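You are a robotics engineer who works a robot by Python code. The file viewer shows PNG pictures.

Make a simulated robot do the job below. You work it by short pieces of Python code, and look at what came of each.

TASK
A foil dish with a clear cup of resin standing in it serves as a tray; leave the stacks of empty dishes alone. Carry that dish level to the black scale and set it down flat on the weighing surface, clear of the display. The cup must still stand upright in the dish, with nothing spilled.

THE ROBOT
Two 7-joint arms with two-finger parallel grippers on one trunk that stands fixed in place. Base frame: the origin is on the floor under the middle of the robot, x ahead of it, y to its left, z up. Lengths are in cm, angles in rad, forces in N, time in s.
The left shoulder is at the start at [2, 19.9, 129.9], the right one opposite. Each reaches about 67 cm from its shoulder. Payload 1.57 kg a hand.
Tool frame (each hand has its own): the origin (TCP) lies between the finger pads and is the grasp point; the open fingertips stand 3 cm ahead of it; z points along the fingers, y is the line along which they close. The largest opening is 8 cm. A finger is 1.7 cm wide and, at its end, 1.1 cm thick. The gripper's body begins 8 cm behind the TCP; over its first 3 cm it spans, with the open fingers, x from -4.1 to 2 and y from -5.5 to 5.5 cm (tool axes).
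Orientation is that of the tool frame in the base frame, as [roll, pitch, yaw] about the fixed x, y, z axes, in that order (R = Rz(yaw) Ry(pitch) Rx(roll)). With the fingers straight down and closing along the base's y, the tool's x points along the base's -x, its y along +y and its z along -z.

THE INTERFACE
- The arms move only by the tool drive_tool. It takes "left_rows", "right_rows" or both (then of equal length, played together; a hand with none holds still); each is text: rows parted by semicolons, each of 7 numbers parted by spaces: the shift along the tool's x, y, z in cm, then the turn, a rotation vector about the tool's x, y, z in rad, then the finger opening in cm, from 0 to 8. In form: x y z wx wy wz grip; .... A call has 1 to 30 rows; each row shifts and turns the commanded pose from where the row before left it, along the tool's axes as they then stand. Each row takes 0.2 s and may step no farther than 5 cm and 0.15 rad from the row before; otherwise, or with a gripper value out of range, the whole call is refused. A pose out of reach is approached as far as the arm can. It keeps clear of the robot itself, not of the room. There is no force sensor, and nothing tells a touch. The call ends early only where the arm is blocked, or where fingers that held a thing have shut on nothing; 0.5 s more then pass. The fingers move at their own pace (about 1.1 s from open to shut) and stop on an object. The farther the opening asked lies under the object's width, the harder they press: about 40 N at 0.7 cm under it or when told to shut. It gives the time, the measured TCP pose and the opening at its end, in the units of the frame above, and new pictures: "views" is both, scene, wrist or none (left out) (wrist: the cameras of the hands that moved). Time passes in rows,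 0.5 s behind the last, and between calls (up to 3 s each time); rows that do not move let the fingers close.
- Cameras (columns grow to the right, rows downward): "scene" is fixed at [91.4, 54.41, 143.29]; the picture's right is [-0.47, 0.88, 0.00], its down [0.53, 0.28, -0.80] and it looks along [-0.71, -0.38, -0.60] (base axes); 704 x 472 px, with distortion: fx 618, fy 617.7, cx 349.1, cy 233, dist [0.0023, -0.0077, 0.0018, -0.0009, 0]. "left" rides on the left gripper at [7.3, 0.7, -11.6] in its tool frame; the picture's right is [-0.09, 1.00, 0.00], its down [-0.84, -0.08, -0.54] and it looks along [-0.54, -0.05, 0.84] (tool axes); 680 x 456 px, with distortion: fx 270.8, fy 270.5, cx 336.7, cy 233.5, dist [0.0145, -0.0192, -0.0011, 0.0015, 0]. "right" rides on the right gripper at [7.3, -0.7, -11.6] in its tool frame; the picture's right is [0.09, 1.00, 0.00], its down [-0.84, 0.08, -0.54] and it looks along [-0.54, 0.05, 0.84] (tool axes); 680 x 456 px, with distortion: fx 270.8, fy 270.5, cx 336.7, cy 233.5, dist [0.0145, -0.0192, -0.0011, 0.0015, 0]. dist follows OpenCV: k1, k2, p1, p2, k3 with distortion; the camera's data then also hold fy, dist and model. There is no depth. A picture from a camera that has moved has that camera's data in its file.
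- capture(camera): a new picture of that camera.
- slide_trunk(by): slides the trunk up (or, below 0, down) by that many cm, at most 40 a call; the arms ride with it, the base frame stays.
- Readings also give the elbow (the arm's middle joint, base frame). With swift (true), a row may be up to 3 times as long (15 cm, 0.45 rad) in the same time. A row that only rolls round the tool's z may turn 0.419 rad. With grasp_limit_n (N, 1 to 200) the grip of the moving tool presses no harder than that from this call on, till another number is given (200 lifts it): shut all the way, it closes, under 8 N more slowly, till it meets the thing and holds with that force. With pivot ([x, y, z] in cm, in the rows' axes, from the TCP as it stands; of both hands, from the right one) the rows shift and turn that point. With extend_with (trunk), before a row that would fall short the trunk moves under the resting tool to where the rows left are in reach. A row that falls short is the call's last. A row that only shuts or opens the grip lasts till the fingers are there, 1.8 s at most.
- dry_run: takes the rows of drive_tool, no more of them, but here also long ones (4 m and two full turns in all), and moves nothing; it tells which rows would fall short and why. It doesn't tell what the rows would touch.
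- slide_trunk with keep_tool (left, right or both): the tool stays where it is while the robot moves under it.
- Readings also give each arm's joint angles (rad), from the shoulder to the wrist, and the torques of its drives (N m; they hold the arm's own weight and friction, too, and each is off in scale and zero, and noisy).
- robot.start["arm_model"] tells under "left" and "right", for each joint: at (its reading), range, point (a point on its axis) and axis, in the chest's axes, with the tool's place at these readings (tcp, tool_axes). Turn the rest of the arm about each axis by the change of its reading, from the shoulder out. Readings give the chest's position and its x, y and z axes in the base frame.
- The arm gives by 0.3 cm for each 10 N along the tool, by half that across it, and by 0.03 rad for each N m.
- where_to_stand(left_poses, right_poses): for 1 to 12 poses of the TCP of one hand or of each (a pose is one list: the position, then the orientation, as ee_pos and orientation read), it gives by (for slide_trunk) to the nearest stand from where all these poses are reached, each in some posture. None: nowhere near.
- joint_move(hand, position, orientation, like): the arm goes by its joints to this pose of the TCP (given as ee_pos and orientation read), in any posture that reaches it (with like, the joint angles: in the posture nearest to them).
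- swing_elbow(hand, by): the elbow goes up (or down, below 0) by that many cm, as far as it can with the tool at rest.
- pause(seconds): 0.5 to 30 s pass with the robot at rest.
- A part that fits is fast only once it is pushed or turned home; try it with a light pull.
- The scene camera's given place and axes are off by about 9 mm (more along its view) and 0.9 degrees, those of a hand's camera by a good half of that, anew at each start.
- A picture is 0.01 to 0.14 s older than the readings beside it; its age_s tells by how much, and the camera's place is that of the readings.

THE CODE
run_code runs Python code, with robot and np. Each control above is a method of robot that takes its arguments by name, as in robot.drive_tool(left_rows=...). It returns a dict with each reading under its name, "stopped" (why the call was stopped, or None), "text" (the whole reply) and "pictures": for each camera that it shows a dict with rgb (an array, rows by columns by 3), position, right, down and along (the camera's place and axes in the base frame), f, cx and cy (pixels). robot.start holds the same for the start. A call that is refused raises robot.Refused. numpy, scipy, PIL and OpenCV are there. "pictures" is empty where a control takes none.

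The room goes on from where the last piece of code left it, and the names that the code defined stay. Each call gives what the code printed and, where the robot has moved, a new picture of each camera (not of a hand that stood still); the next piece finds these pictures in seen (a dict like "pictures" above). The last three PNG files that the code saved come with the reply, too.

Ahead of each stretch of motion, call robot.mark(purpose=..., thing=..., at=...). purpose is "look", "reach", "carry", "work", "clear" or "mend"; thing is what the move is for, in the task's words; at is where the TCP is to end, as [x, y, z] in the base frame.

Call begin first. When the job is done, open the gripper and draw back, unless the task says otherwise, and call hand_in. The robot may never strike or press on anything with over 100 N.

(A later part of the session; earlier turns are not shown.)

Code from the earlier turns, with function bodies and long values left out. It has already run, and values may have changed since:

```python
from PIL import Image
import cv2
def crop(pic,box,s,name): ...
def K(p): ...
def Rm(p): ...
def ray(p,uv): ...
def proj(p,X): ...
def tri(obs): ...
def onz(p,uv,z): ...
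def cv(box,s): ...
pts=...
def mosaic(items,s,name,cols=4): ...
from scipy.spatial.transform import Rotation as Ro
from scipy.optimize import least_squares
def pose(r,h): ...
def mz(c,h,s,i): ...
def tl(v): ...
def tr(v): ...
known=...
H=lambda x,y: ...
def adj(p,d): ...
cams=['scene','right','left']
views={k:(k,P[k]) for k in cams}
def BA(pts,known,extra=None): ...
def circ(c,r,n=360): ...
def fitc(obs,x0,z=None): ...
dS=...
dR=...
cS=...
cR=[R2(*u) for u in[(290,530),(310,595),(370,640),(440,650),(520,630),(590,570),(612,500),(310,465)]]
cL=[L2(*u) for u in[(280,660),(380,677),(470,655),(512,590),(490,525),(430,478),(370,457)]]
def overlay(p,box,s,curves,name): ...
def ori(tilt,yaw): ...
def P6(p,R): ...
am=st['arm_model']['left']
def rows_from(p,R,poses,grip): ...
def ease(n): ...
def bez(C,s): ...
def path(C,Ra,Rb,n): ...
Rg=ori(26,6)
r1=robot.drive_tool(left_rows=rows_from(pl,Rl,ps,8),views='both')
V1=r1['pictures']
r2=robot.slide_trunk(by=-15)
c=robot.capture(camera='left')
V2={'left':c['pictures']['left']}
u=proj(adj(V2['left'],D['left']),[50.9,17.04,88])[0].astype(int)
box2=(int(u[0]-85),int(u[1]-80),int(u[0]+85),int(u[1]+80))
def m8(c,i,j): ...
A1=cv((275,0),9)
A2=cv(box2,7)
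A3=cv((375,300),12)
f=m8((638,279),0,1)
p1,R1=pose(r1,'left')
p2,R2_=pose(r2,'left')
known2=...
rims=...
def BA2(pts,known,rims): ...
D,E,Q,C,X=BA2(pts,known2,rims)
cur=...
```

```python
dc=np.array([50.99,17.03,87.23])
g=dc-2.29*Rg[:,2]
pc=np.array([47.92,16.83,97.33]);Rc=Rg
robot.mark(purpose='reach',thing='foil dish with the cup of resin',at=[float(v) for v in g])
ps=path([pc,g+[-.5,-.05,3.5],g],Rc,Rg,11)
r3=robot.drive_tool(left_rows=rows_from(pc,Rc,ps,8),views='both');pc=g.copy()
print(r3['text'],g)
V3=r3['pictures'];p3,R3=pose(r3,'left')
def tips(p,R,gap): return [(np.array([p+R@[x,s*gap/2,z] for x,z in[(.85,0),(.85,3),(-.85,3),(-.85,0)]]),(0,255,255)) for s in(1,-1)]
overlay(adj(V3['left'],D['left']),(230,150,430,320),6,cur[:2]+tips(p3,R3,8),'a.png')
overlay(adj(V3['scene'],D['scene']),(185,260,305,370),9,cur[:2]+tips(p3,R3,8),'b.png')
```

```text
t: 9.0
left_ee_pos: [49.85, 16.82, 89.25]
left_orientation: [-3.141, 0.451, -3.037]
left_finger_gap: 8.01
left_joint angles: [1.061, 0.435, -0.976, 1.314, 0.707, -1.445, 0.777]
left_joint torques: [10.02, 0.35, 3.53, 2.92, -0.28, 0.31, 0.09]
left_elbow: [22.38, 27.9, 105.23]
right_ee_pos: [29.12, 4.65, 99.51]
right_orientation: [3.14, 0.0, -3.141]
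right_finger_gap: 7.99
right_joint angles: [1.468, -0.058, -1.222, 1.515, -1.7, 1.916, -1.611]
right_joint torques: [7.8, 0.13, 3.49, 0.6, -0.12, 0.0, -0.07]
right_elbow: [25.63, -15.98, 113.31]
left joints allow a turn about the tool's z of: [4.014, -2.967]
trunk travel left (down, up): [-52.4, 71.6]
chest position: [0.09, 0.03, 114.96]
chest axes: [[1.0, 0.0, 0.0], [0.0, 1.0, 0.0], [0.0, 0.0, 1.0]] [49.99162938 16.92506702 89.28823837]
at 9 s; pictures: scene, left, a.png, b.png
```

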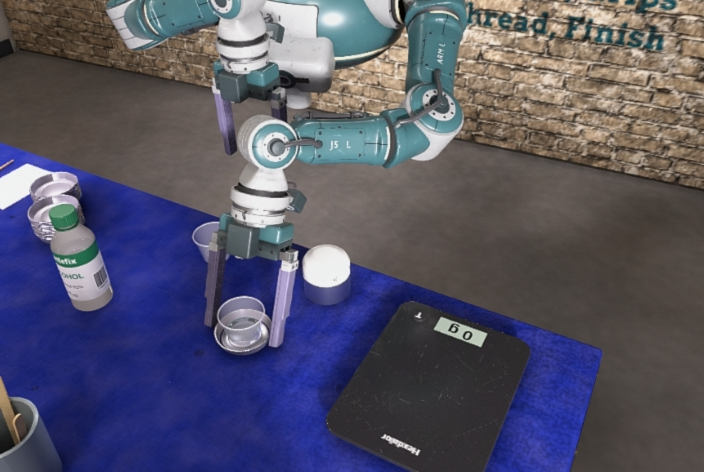

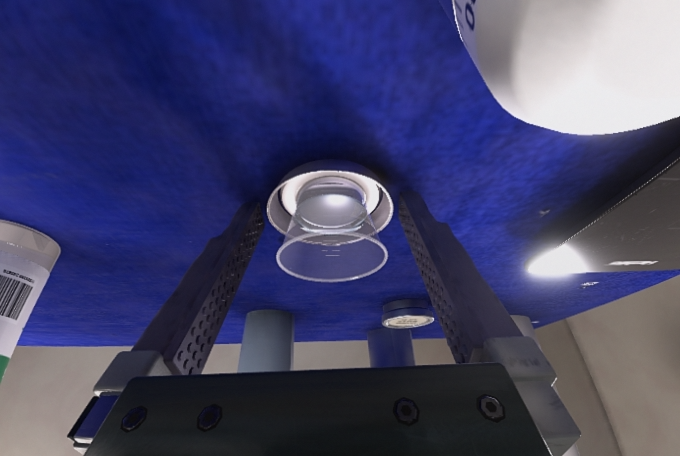

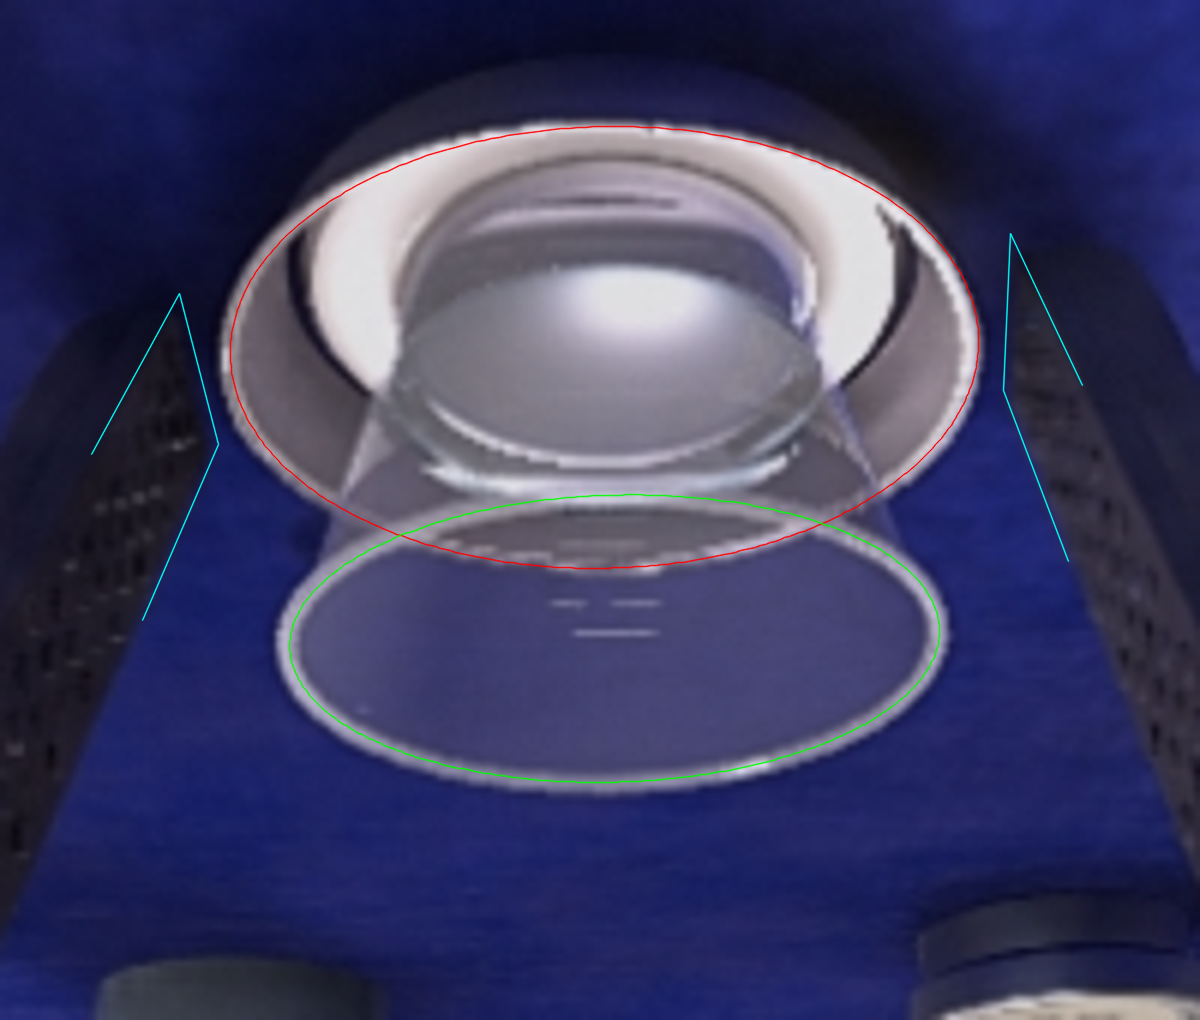

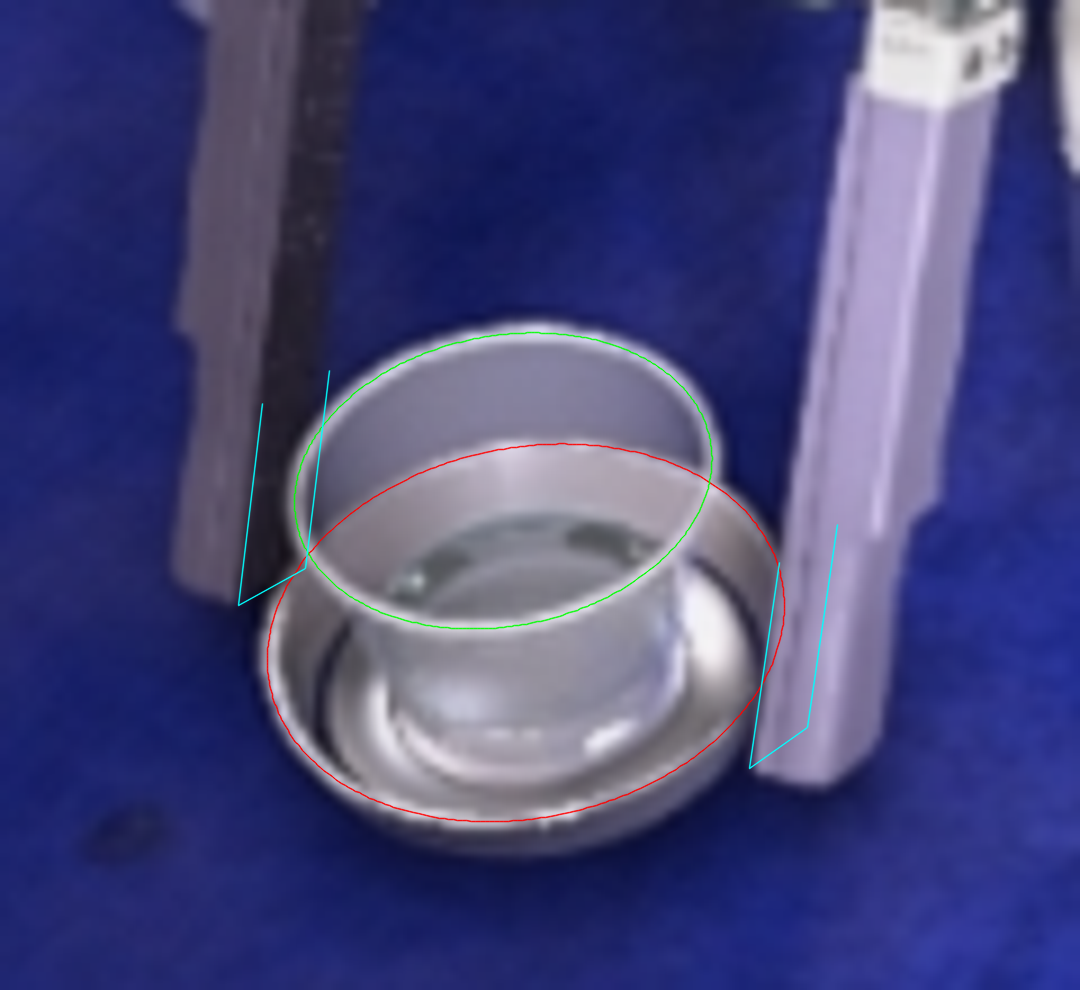

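```python
r4=robot.drive_tool(left_rows='0 0 0 0 0 0 6.4',grasp_limit_n=3,views='both')
print(r4['text'])
V4=r4['pictures'];p4,R4=pose(r4,'left')
overlay(adj(V4['left'],D['left']),(230,150,430,320),6,cur[:2]+tips(p4,R4,r4['left_finger_gap']),'a.png')
overlay(adj(V4['scene'],D['scene']),(185,260,305,370),9,cur[:2],'b.png')
```

```text
t: 10.4
left_ee_pos: [49.84, 16.8, 89.25]
left_orientation: [-3.141, 0.451, -3.037]
left_finger_gap: 6.88
left_joint angles: [1.061, 0.435, -0.976, 1.314, 0.707, -1.445, 0.777]
left_joint torques: [10.29, 0.68, 3.68, 2.75, -0.21, 0.28, 0.04]
left_elbow: [22.38, 27.9, 105.23]
right_ee_pos: [29.19, 4.71, 99.41]
right_orientation: [3.14, 0.0, -3.141]
right_finger_gap: 7.99
right_joint angles: [1.468, -0.058, -1.222, 1.515, -1.7, 1.916, -1.611]
right_joint torques: [7.72, 0.03, 3.59, 0.64, -0.11, -0.06, -0.01]
right_elbow: [25.63, -15.98, 113.31]
left joints allow a turn about the tool's z of: [4.014, -2.967]
trunk travel left (down, up): [-52.4, 71.6]
chest position: [0.09, 0.03, 114.96]
chest axes: [[1.0, 0.0, 0.0], [0.0, 1.0, 0.0], [0.0, 0.0, 1.0]]
at 11 s; pictures: scene, left, a.png, b.png
```

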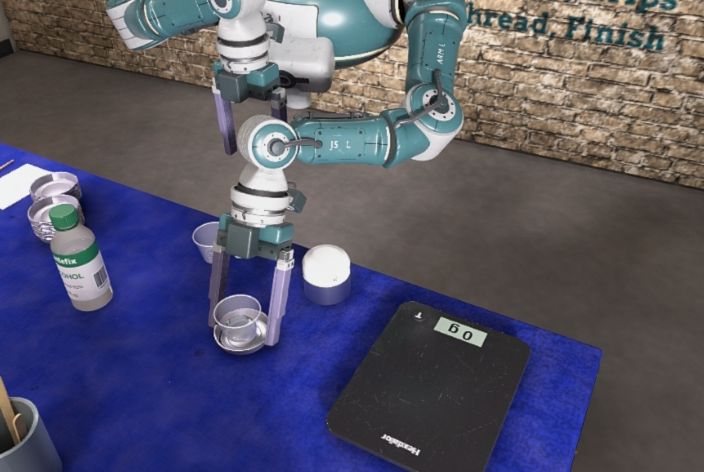

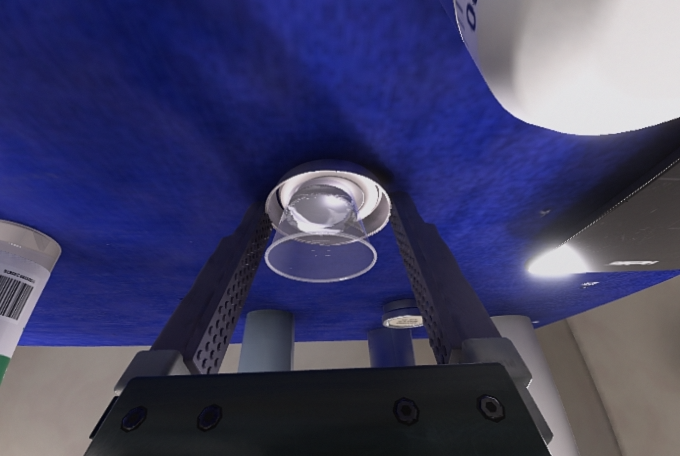

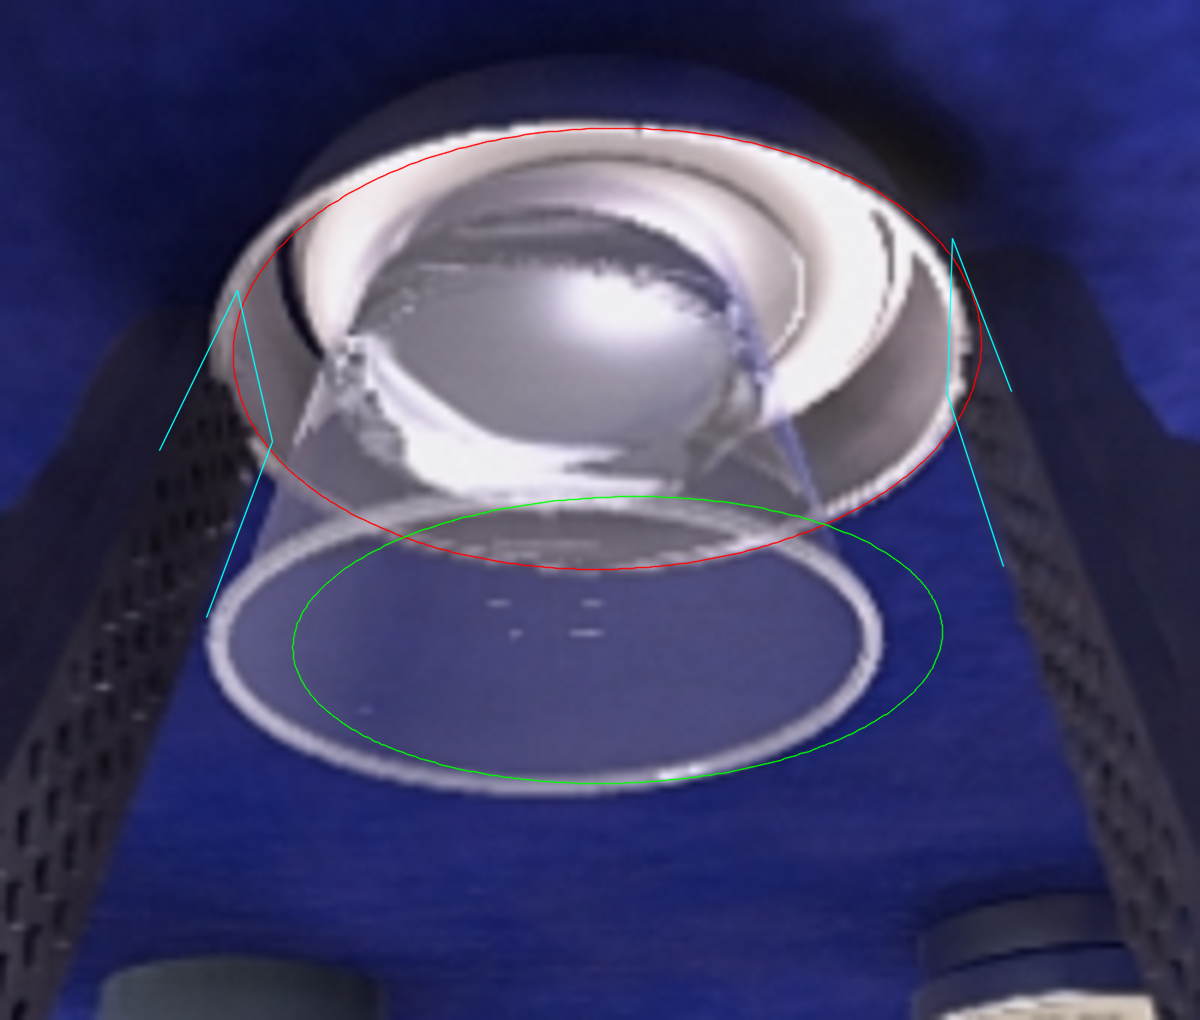

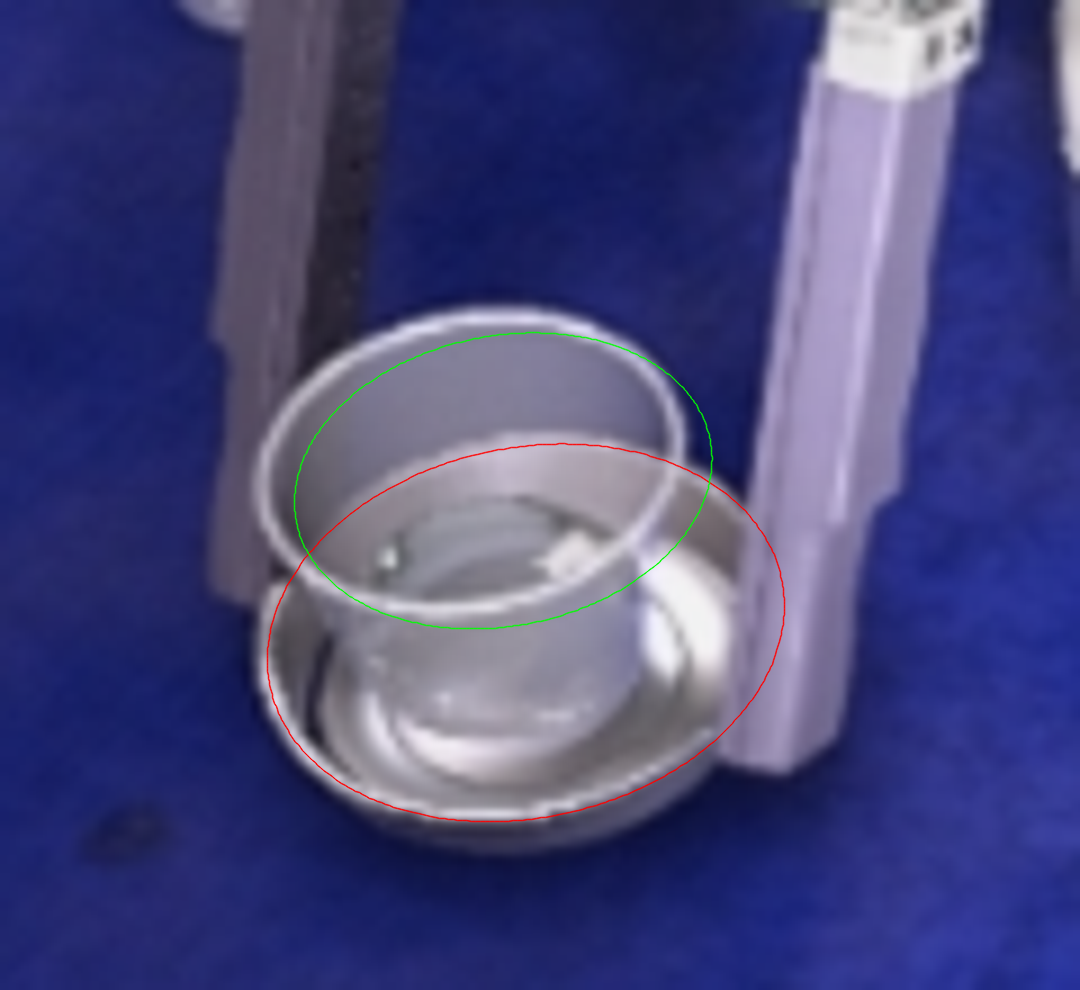

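```python
V5={k:robot.capture(camera=k)['pictures'][k] for k in('left','scene','right')}
from scipy.ndimage import map_coordinates,gaussian_filter
from scipy.optimize import minimize
def ring(x,r,n=120):
    t=np.linspace(0,2*np.pi,n);return x[:3]+np.c_[r*np.cos(t),r*np.sin(t),0*t]@Ro.from_rotvec([x[3],x[4],0]).as_matrix().T
def ridge(p):
    gr=p['rgb'].astype(float)[...,:2].mean(2);return np.clip(gaussian_filter(gr,.8)-gaussian_filter(gr,2.5),-25,25)
def fit_ring(ps,x0,r):
    rs=[ridge(p) for p in ps];sc=np.array([1,1,1,.3,.3])
    def f(y):
        Y=ring(y*sc,r);return -sum(map_coordinates(I,proj(p,Y)[:,::-1].T,order=1).mean() for p,I in zip(ps,rs))
    best=None;rng=np.random.default_rng(0)
    for i in range(8):
        y0=np.array(x0)/sc+(rng.normal(size=5)*.12 if i else 0)
        s=minimize(f,y0,method='Nelder-Mead',options=dict(initial_simplex=np.vstack([y0,y0+.1*np.eye(5)]),xatol=.003,fatol=.01))
        if best is None or s.fun<best.fun:best=s
    return best.x*sc,best.fun
Qs=[adj(V5[k],D[k]) for k in('left','scene')]
xc,fc=fit_ring(Qs,[50.95,16.45,90.12,0,0],2.77);xd,fd=fit_ring(Qs,[50.95,16.88,87.23,0,0],3.51)
print(xc.round(3),fc,xd.round(3),fd)
cu=[(ring(xd,3.51),(255,0,0)),(ring(xc,2.77),(0,255,0))]
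overlay(Qs[0],(230,150,430,320),6,cu,'a.png');overlay(Qs[1],(185,260,305,370),9,cu,'b.png')
crop(V5['right'],(300,220,560,400),4,'c.png')
```

```text
[5.0963e+01 1.6465e+01 9.0154e+01 4.0000e-03 0.0000e+00] -46.64268539750903 [5.0997e+01 1.6883e+01 8.7208e+01 1.7000e-02 6.0000e-03] -29.84982013311963
at 11 s; pictures: a.png, b.png, c.png
```

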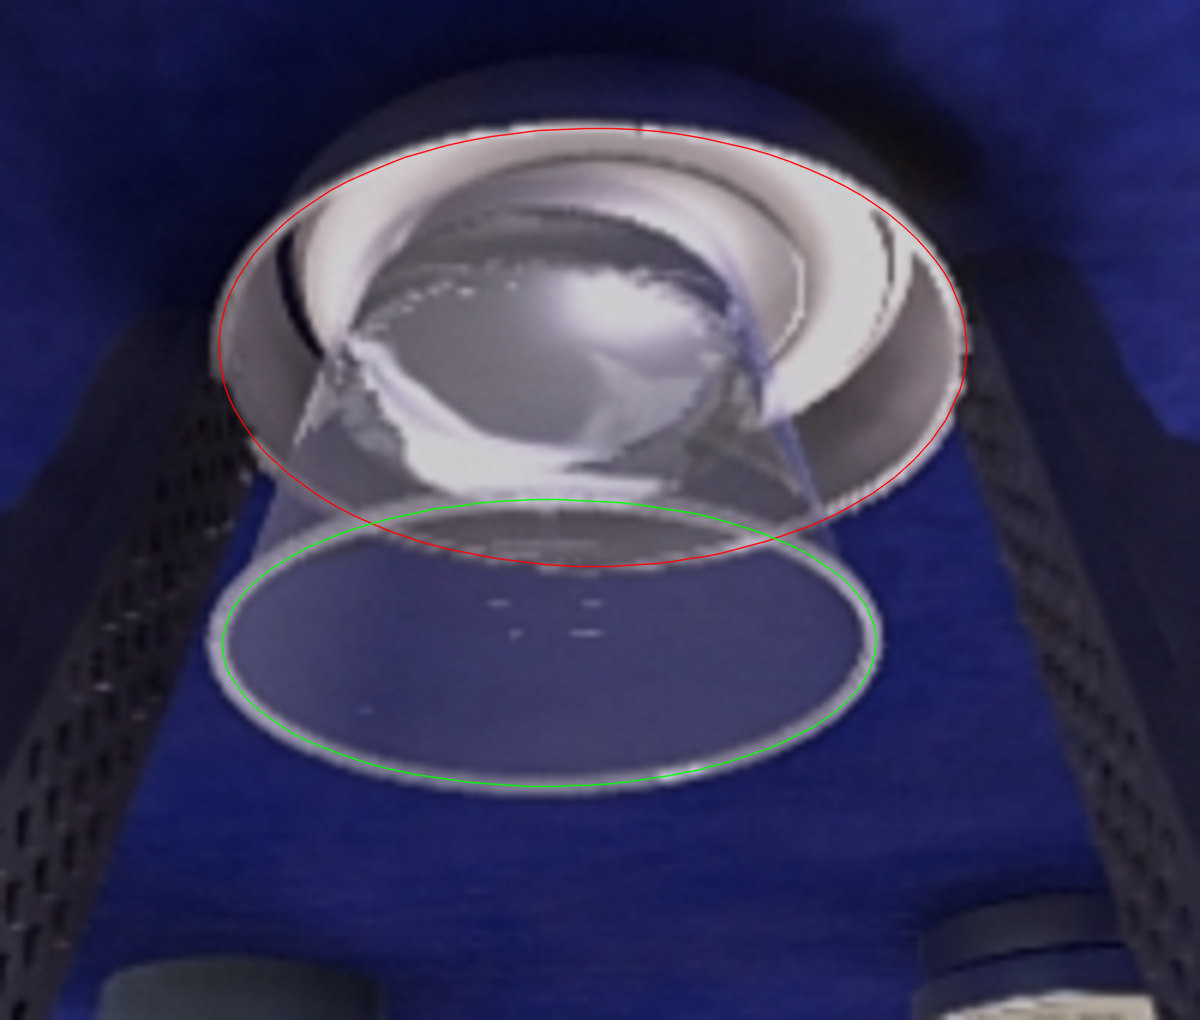

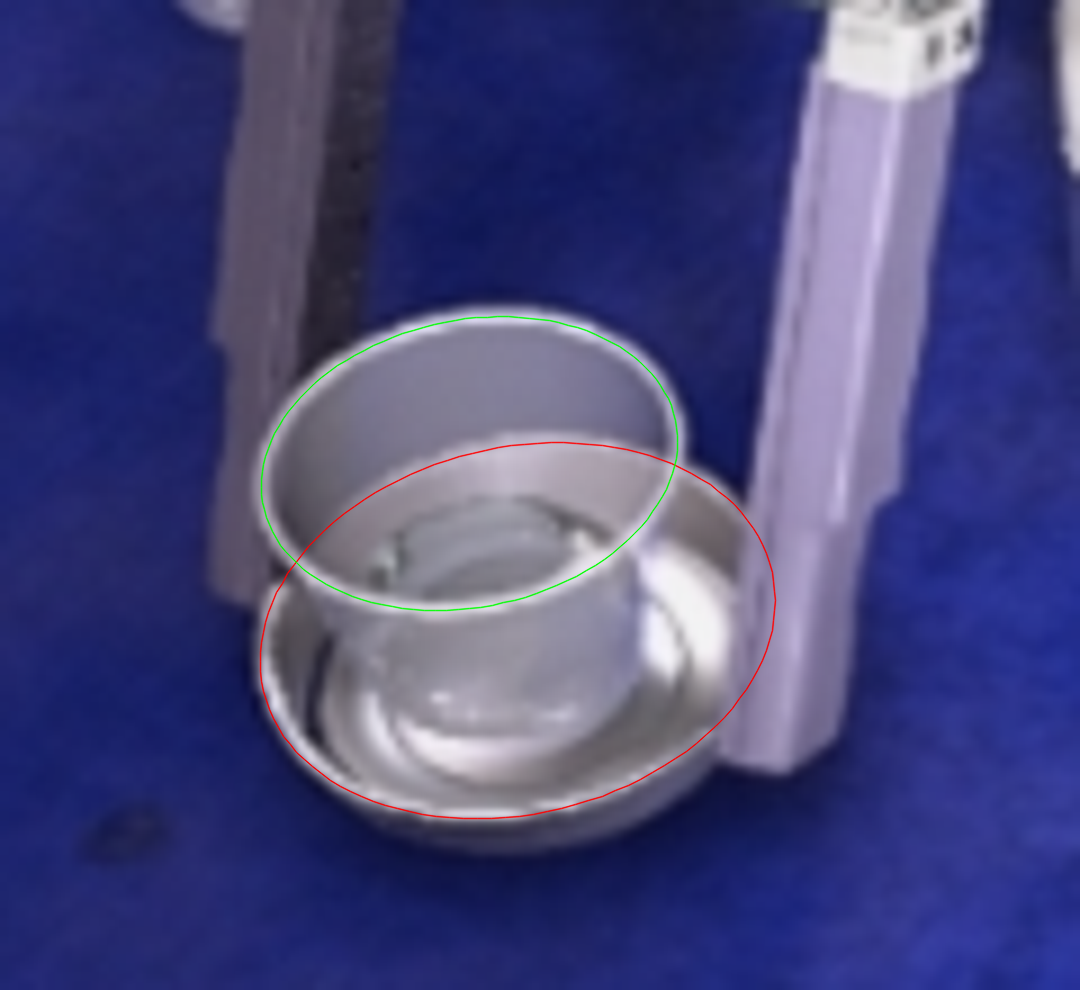

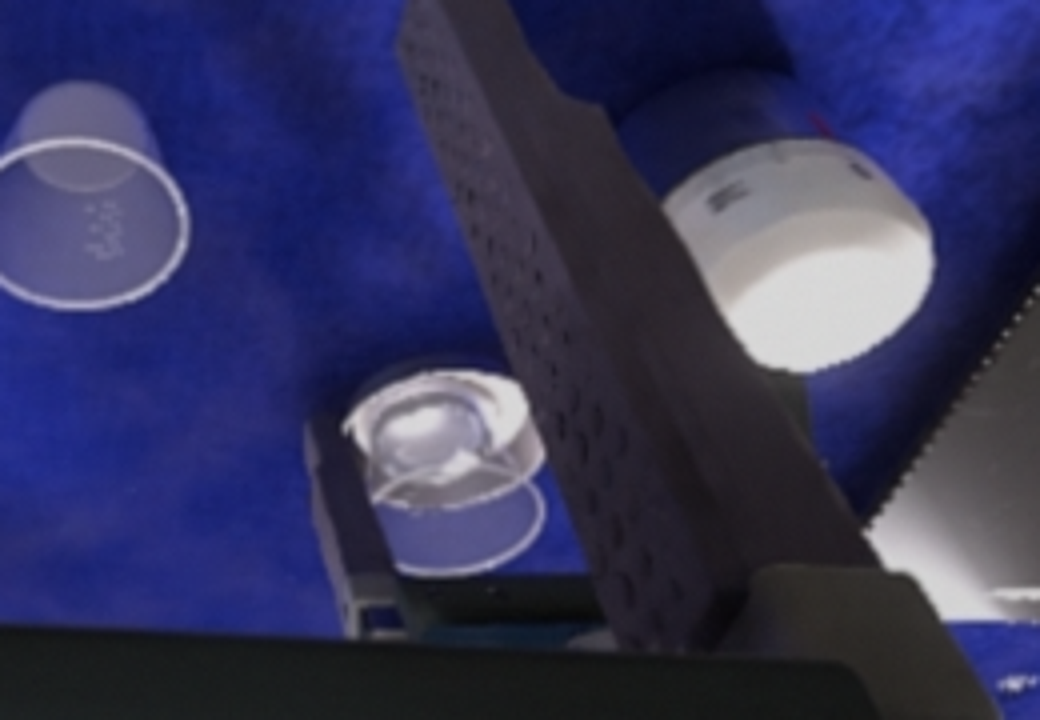

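```python
np.set_printoptions(suppress=True)
tgt=np.array([49.8,41.05])
b=g+np.r_[tgt-xd[:2],1.93]
robot.mark(purpose='carry',thing='foil dish with the cup of resin, to the black scale',at=[float(v) for v in b])
q=g+[0,0.3,4]
ps=path([g,g+[0,0,2],q],Rg,Rg,10)
print(robot.dry_run(left_rows=rows_from(g,Rg,[(q,Rg),(b+[0,0,3],Rg),(b,Rg)],6.4))['text'])
r6=robot.drive_tool(left_rows=rows_from(pc,Rg,ps,6.4),views='both');pc=q.copy()
def check(r,V=None,off=None):
    V=V or r['pictures'];p,R=pose(r,'left')
    print(r['stopped'],p,r['left_orientation'],r['left_finger_gap'])
    d=np.r_[(p-p4) if off is None else off,0,0]
    Qs=[adj(V[k],D[k]) for k in('left','scene')]
    c,_=fit_ring(Qs,xc+d,2.77);e,_=fit_ring(Qs,xd+d,3.51)
    print('cup',c.round(3),'dish',e.round(3))
    cu=[(ring(e,3.51),(255,0,0)),(ring(c,2.77),(0,255,0))]
    u=proj(Qs[0],e[:3]+[0,0,1.2])[0].astype(int).tolist()
    overlay(Qs[0],(u[0]-100,u[1]-85,u[0]+100,u[1]+85),5,cu,'a.png')
    u=proj(Qs[1],e[:3])[0].astype(int).tolist()
    overlay(Qs[1],(u[0]-60,u[1]-65,u[0]+60,u[1]+45),8,cu,'b.png')
    return c,e
c6,e6=check(r6)
```

```text
every row is in reach
None [50.06 17.27 93.29] [-3.141, 0.451, -3.037] 6.88
cup [50.994 16.903 94.058  0.003 -0.003] dish [51.009 17.364 91.107  0.014  0.005]
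at 13 s; pictures: scene, left, a.png, b.png
```

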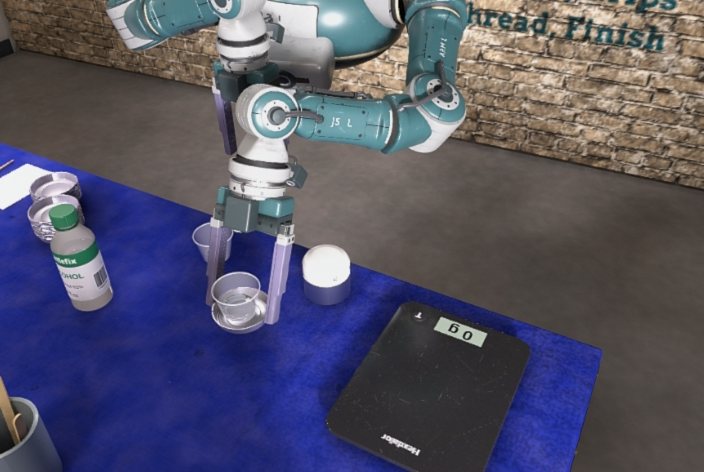

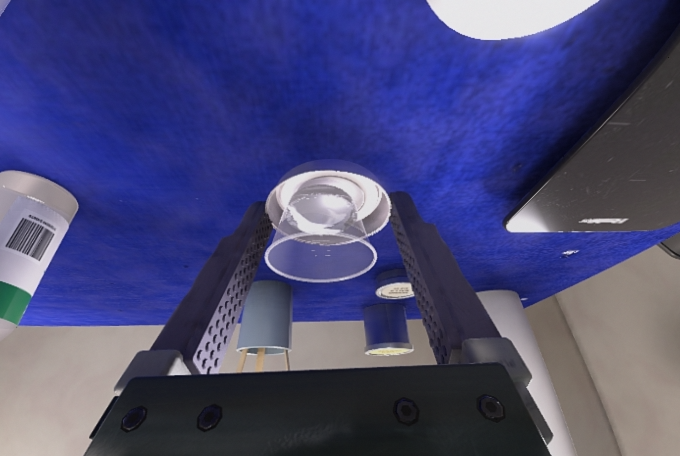

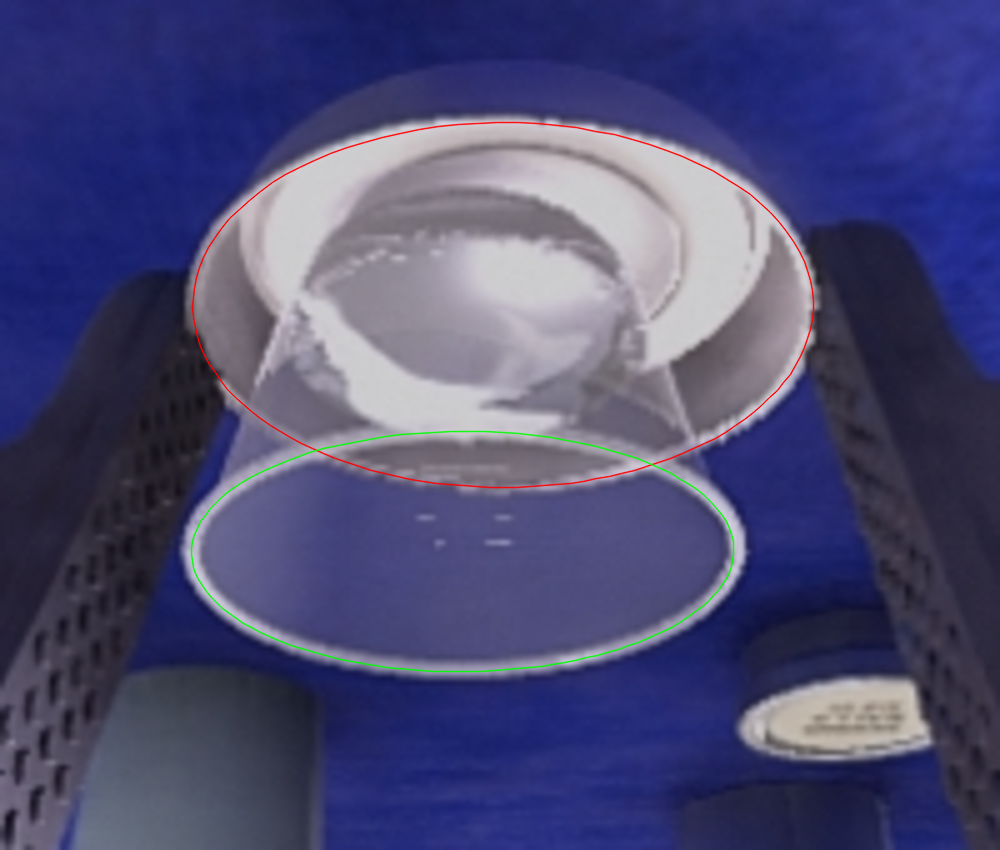

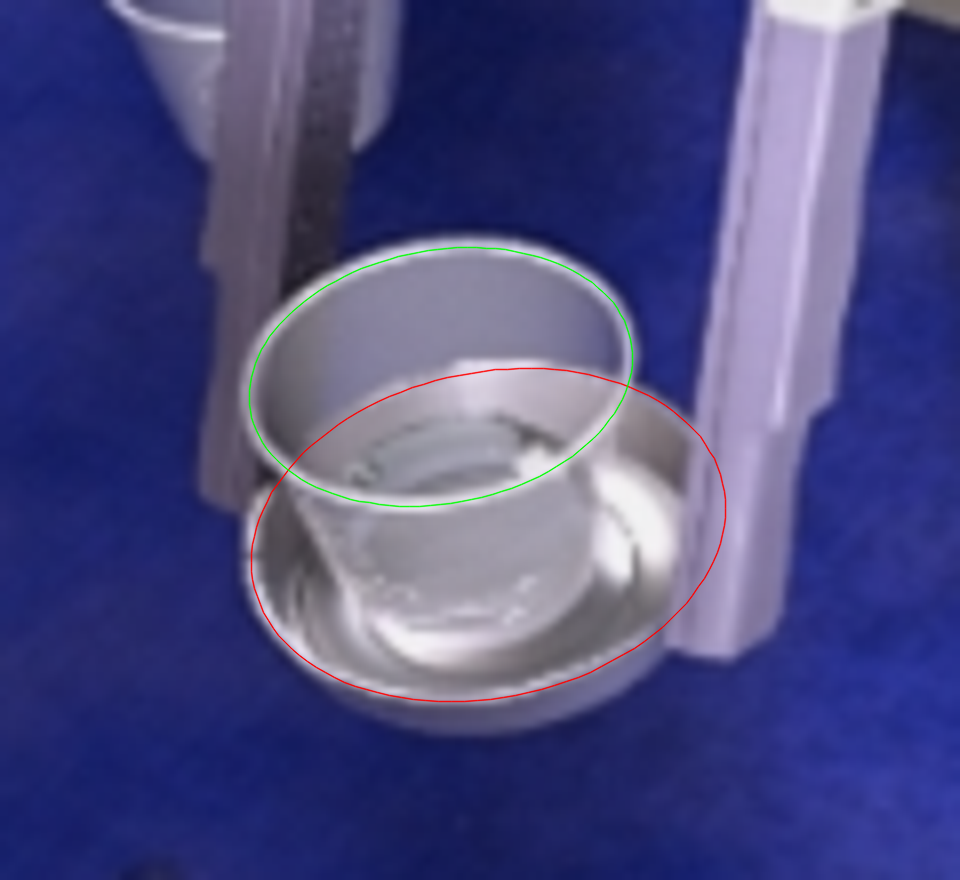

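```python
q=b+[0,0,0.8]
ps=path([pc,pc+[-.2,6,1.8],b+[0,0,4.6],q],Rg,Rg,26)
r7=robot.drive_tool(left_rows=rows_from(pc,Rg,ps,6.4),views='both');pc=q.copy()
print(q);c7,e7=check(r7)
```

```text
[48.79413008 41.09167153 92.01823837]
None [48.9  41.1  91.97] [-3.141, 0.451, -3.037] 6.88
cup [49.887 40.678 92.84   0.006  0.002] dish [49.984 41.114 89.846 -0.    -0.   ]
at 18 s; pictures: scene, left, a.png, b.png
```

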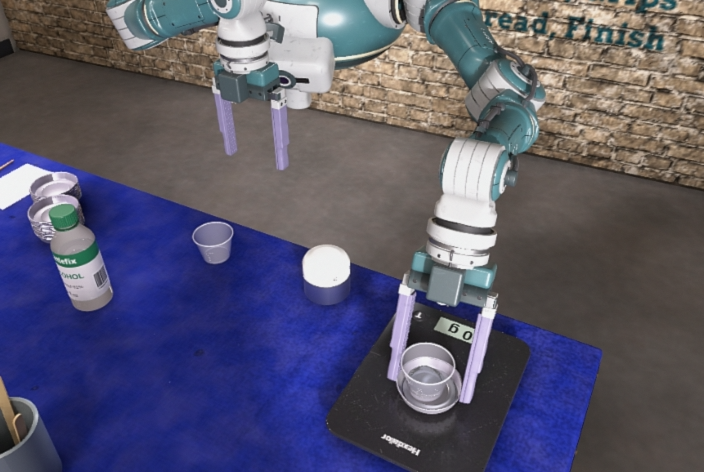

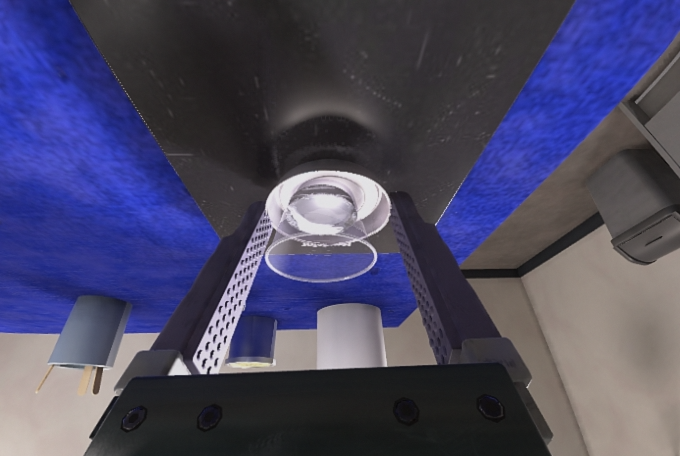

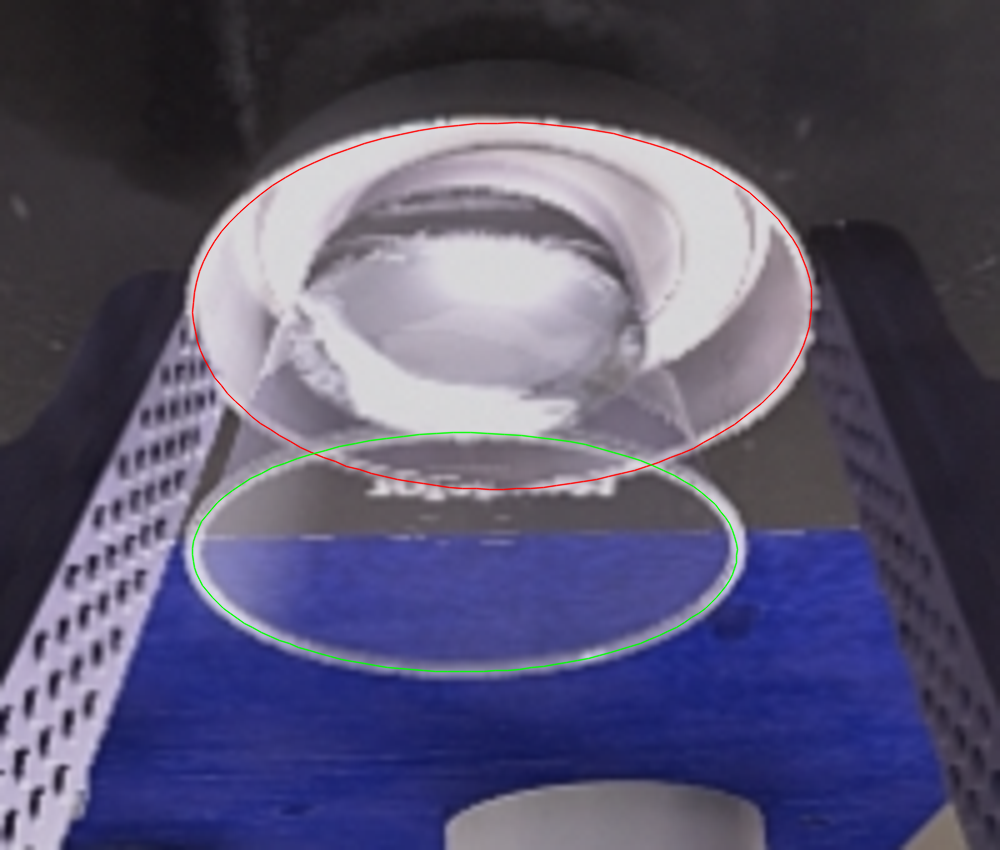

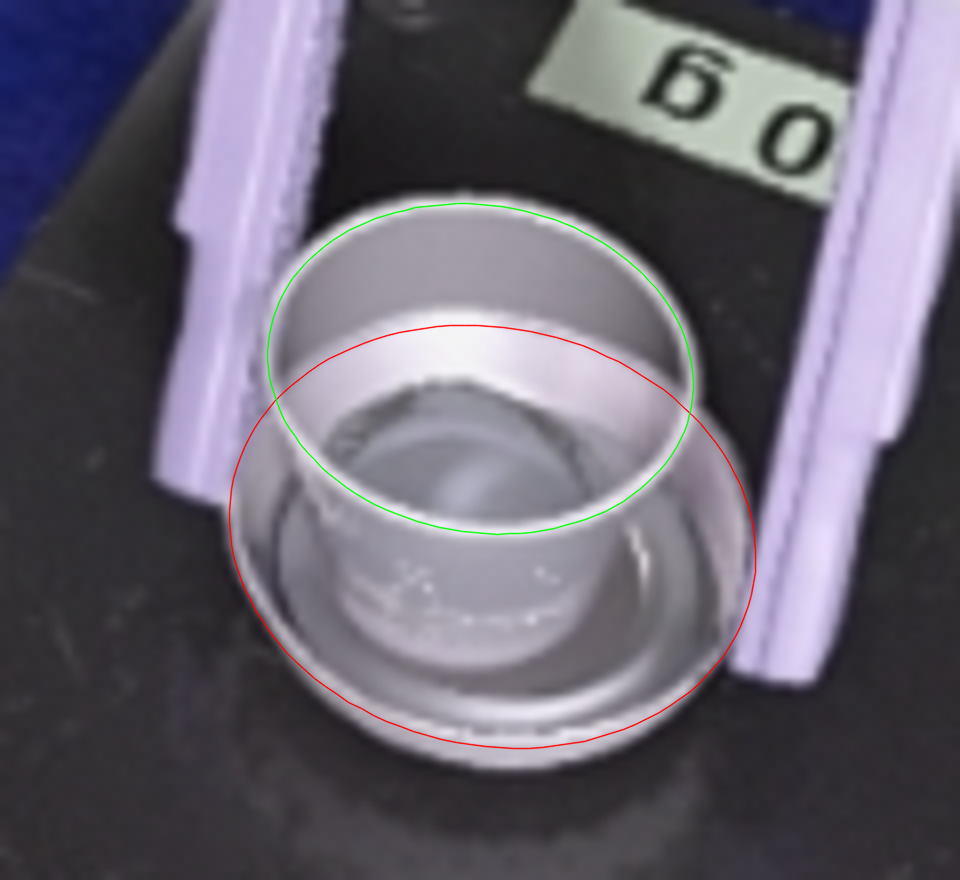

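```python
q=b+[0,0,-0.02]
ps=path([pc,q],Rg,Rg,6)
r8=robot.drive_tool(left_rows=rows_from(pc,Rg,ps,6.4),views='both');pc=q.copy()
print(q);c8,e8=check(r8)
im=Image.fromarray(r8['pictures']['scene']['rgb']).crop((420,300,510,360)).resize((720,480),Image.BICUBIC).rotate(180);im.save('c.png')
```

```text
[48.79413008 41.09167153 91.19823837]
None [48.75 41.03 90.98] [-3.141, 0.451, -3.037] 6.88
cup [49.828 40.673 91.985  0.006  0.003] dish [49.926 41.104 88.987  0.007  0.005]
at 20 s; pictures: scene, left, a.png, b.png, c.png
```

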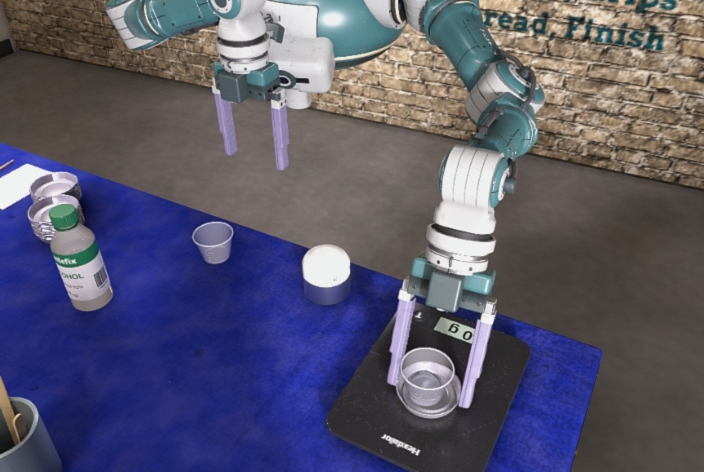

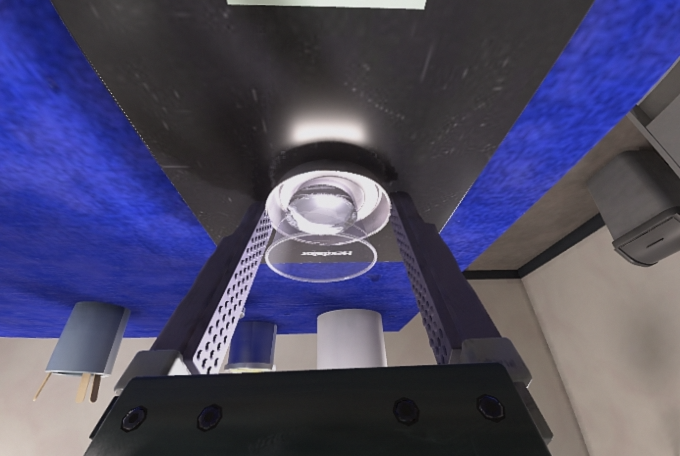

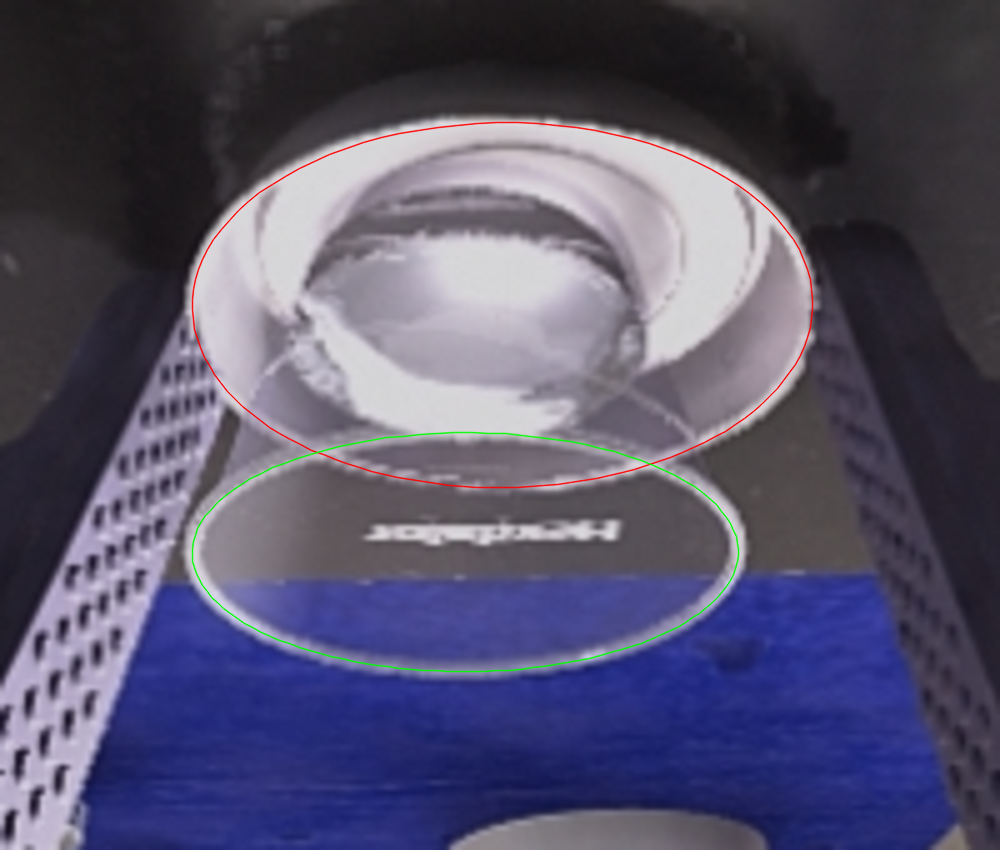

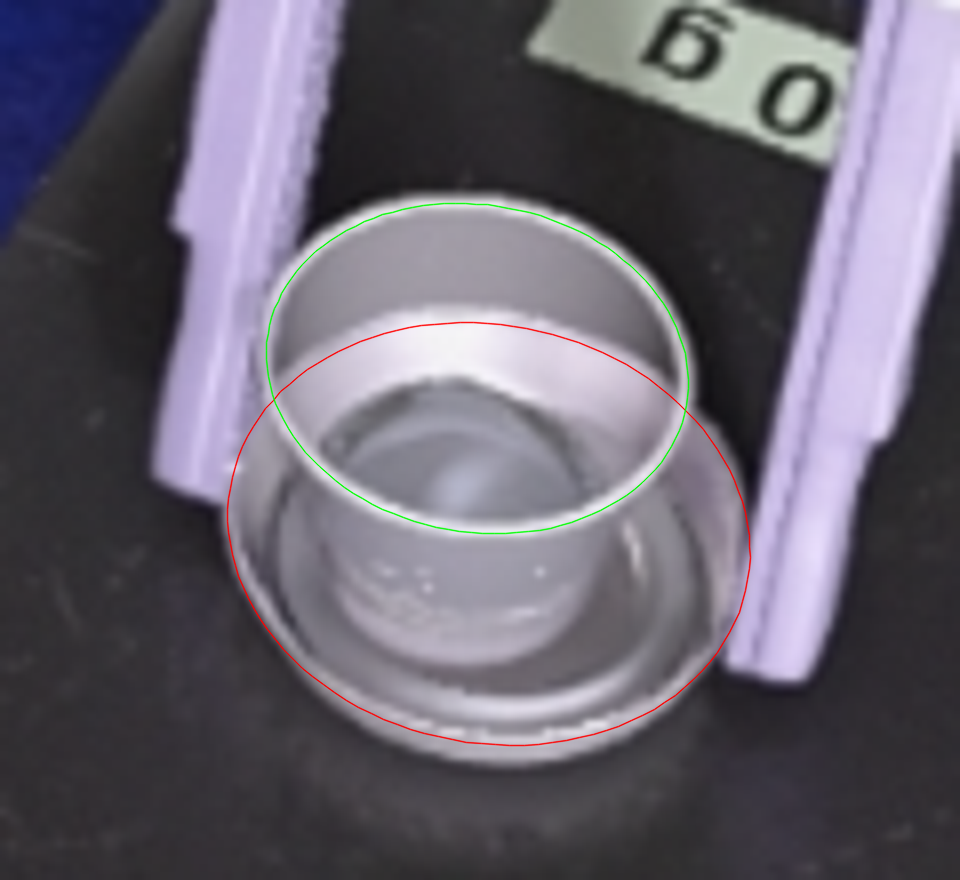

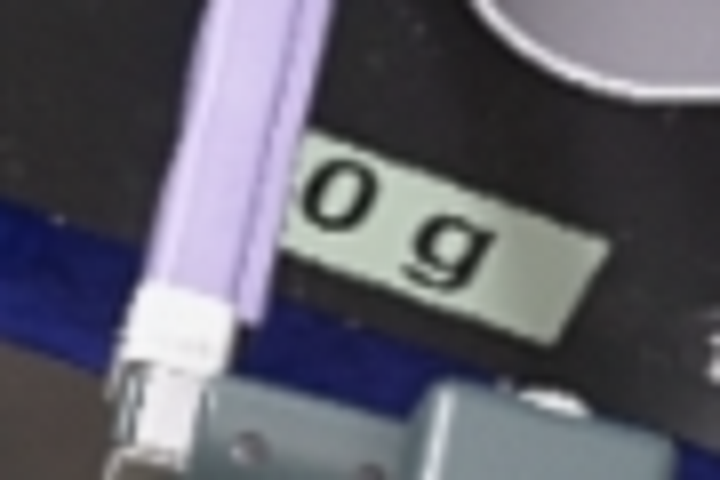

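```python
V8=r8['pictures'];V7=r7['pictures'];V6=r6['pictures']
ims=[robot.capture(camera='left')['pictures']['left']['rgb'].astype(float) for i in range(4)]
av=np.mean(ims,0)
def enh(a,box,s,lo,hi):
    a=np.clip((a[box[1]:box[3],box[0]:box[2]].astype(float)-lo)/(hi-lo),0,1)*255
    return cv2.resize(a.astype(np.uint8),None,fx=s,fy=s,interpolation=cv2.INTER_CUBIC)
Image.fromarray(np.vstack([enh(av,(230,115,430,220),6,10,80),enh(V7['left']['rgb'],(230,115,430,220),6,10,80)])).save('a.png')
Image.fromarray(np.hstack([enh(av,(210,0,250,25),15,0,255),enh(av,(405,0,445,25),15,0,255)])).save('b.png')
Q8=adj(V8['left'],D['left'])
print(Q8['position'],proj(Q8,[X['d4'],X['d3'],X['logo']]))
# table height by plane sweep of cloth texture
def ortho(p,z,xs,ys):
    G=np.stack(np.meshgrid(xs,ys,indexing='ij'),-1).reshape(-1,2)
    u=proj(p,np.c_[G,np.full(len(G),z)]);I=map_coordinates(np.log(p['rgb'][...,2].astype(float)+10),u[:,::-1].T,order=1).reshape(len(xs),len(ys))
    I=gaussian_filter(I,1.5)-gaussian_filter(I,8);return (I-I.mean())/I.std()
xs=np.arange(42,47,.06);ys=np.arange(4,18,.06)
LL={n:adj(v['left'],D['left']) for n,v in dict(l2=V2,l3=V3,l5=V5,l6=V6).items()}
for n,v in LL.items():print(n,v['position'].round(2))
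zs=np.arange(85.3,86.6,.05)
for a_,b_ in(('l2','l3'),('l2','l5'),('l6','l3'),('l2','l6')):
    sc=[(ortho(LL[a_],z,xs,ys)*ortho(LL[b_],z,xs,ys)).mean() for z in zs];print(a_,b_,zs[np.argmax(sc)].round(2),np.max(sc).round(2))
def fk(qj):
    T=np.eye(4)
    for p_,a_,q0,q1 in zip(am['point'],am['axis'],am['at'],qj):
        R=Ro.from_rotvec(np.array(a_)/np.linalg.norm(a_)*(q1-q0)).as_matrix();M=np.eye(4);M[:3,:3]=R;M[:3,3]=p_-R@p_;T=T@M
    return (T@np.r_[am['tcp'],1])[:3]
for r in(r2,r3,r4,r6,r7,r8):print((fk(r['left_joint angles'])+[0,0,114.9]).round(2),r['left_ee_pos'],r['chest position'],r['left_joint torques'])
```

```text
[37.15657529 40.87250495 98.07095995] [[223.95826461   6.75717928]
 [423.8528118   10.92868775]
 [327.33417087 253.63897867]]
l2 [ 36.34  16.64 104.26]
l3 [38.27 16.65 96.25]
l5 [38.26 16.63 96.24]
l6 [ 38.24  17.11 100.2 ]
l2 l3 85.9 0.04
l2 l5 85.7 0.04
l6 l3 86.55 0.04
l2 l6 86.5 0.12
[48.   16.83 97.36] [47.85, 16.86, 97.35] [0.09, 0.03, 114.97] [9.71, 1.03, 3.81, 2.45, -0.25, 0.36, 0.07]
[49.98 16.87 89.24] [49.85, 16.82, 89.25] [0.09, 0.03, 114.96] [10.02, 0.35, 3.53, 2.92, -0.28, 0.31, 0.09]
[49.98 16.87 89.24] [49.84, 16.8, 89.25] [0.09, 0.03, 114.96] [10.29, 0.68, 3.68, 2.75, -0.21, 0.28, 0.04]
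[50.05 17.22 93.25] [50.06, 17.27, 93.29] [0.09, 0.03, 114.96] [10.89, 0.16, 3.77, 2.48, -0.22, 0.35, 0.01]
[48.9  41.04 92.  ] [48.9, 41.1, 91.97] [0.09, 0.03, 114.94] [8.99, 2.66, 3.32, 2.38, 0.0, 0.45, 0.02]
[48.83 41.05 91.1 ] [48.75, 41.03, 90.98] [0.09, 0.03, 114.94] [8.97, 3.47, 3.46, 2.77, 0.03, 0.46, 0.08]
at 20 s; pictures: a.png, b.png
```

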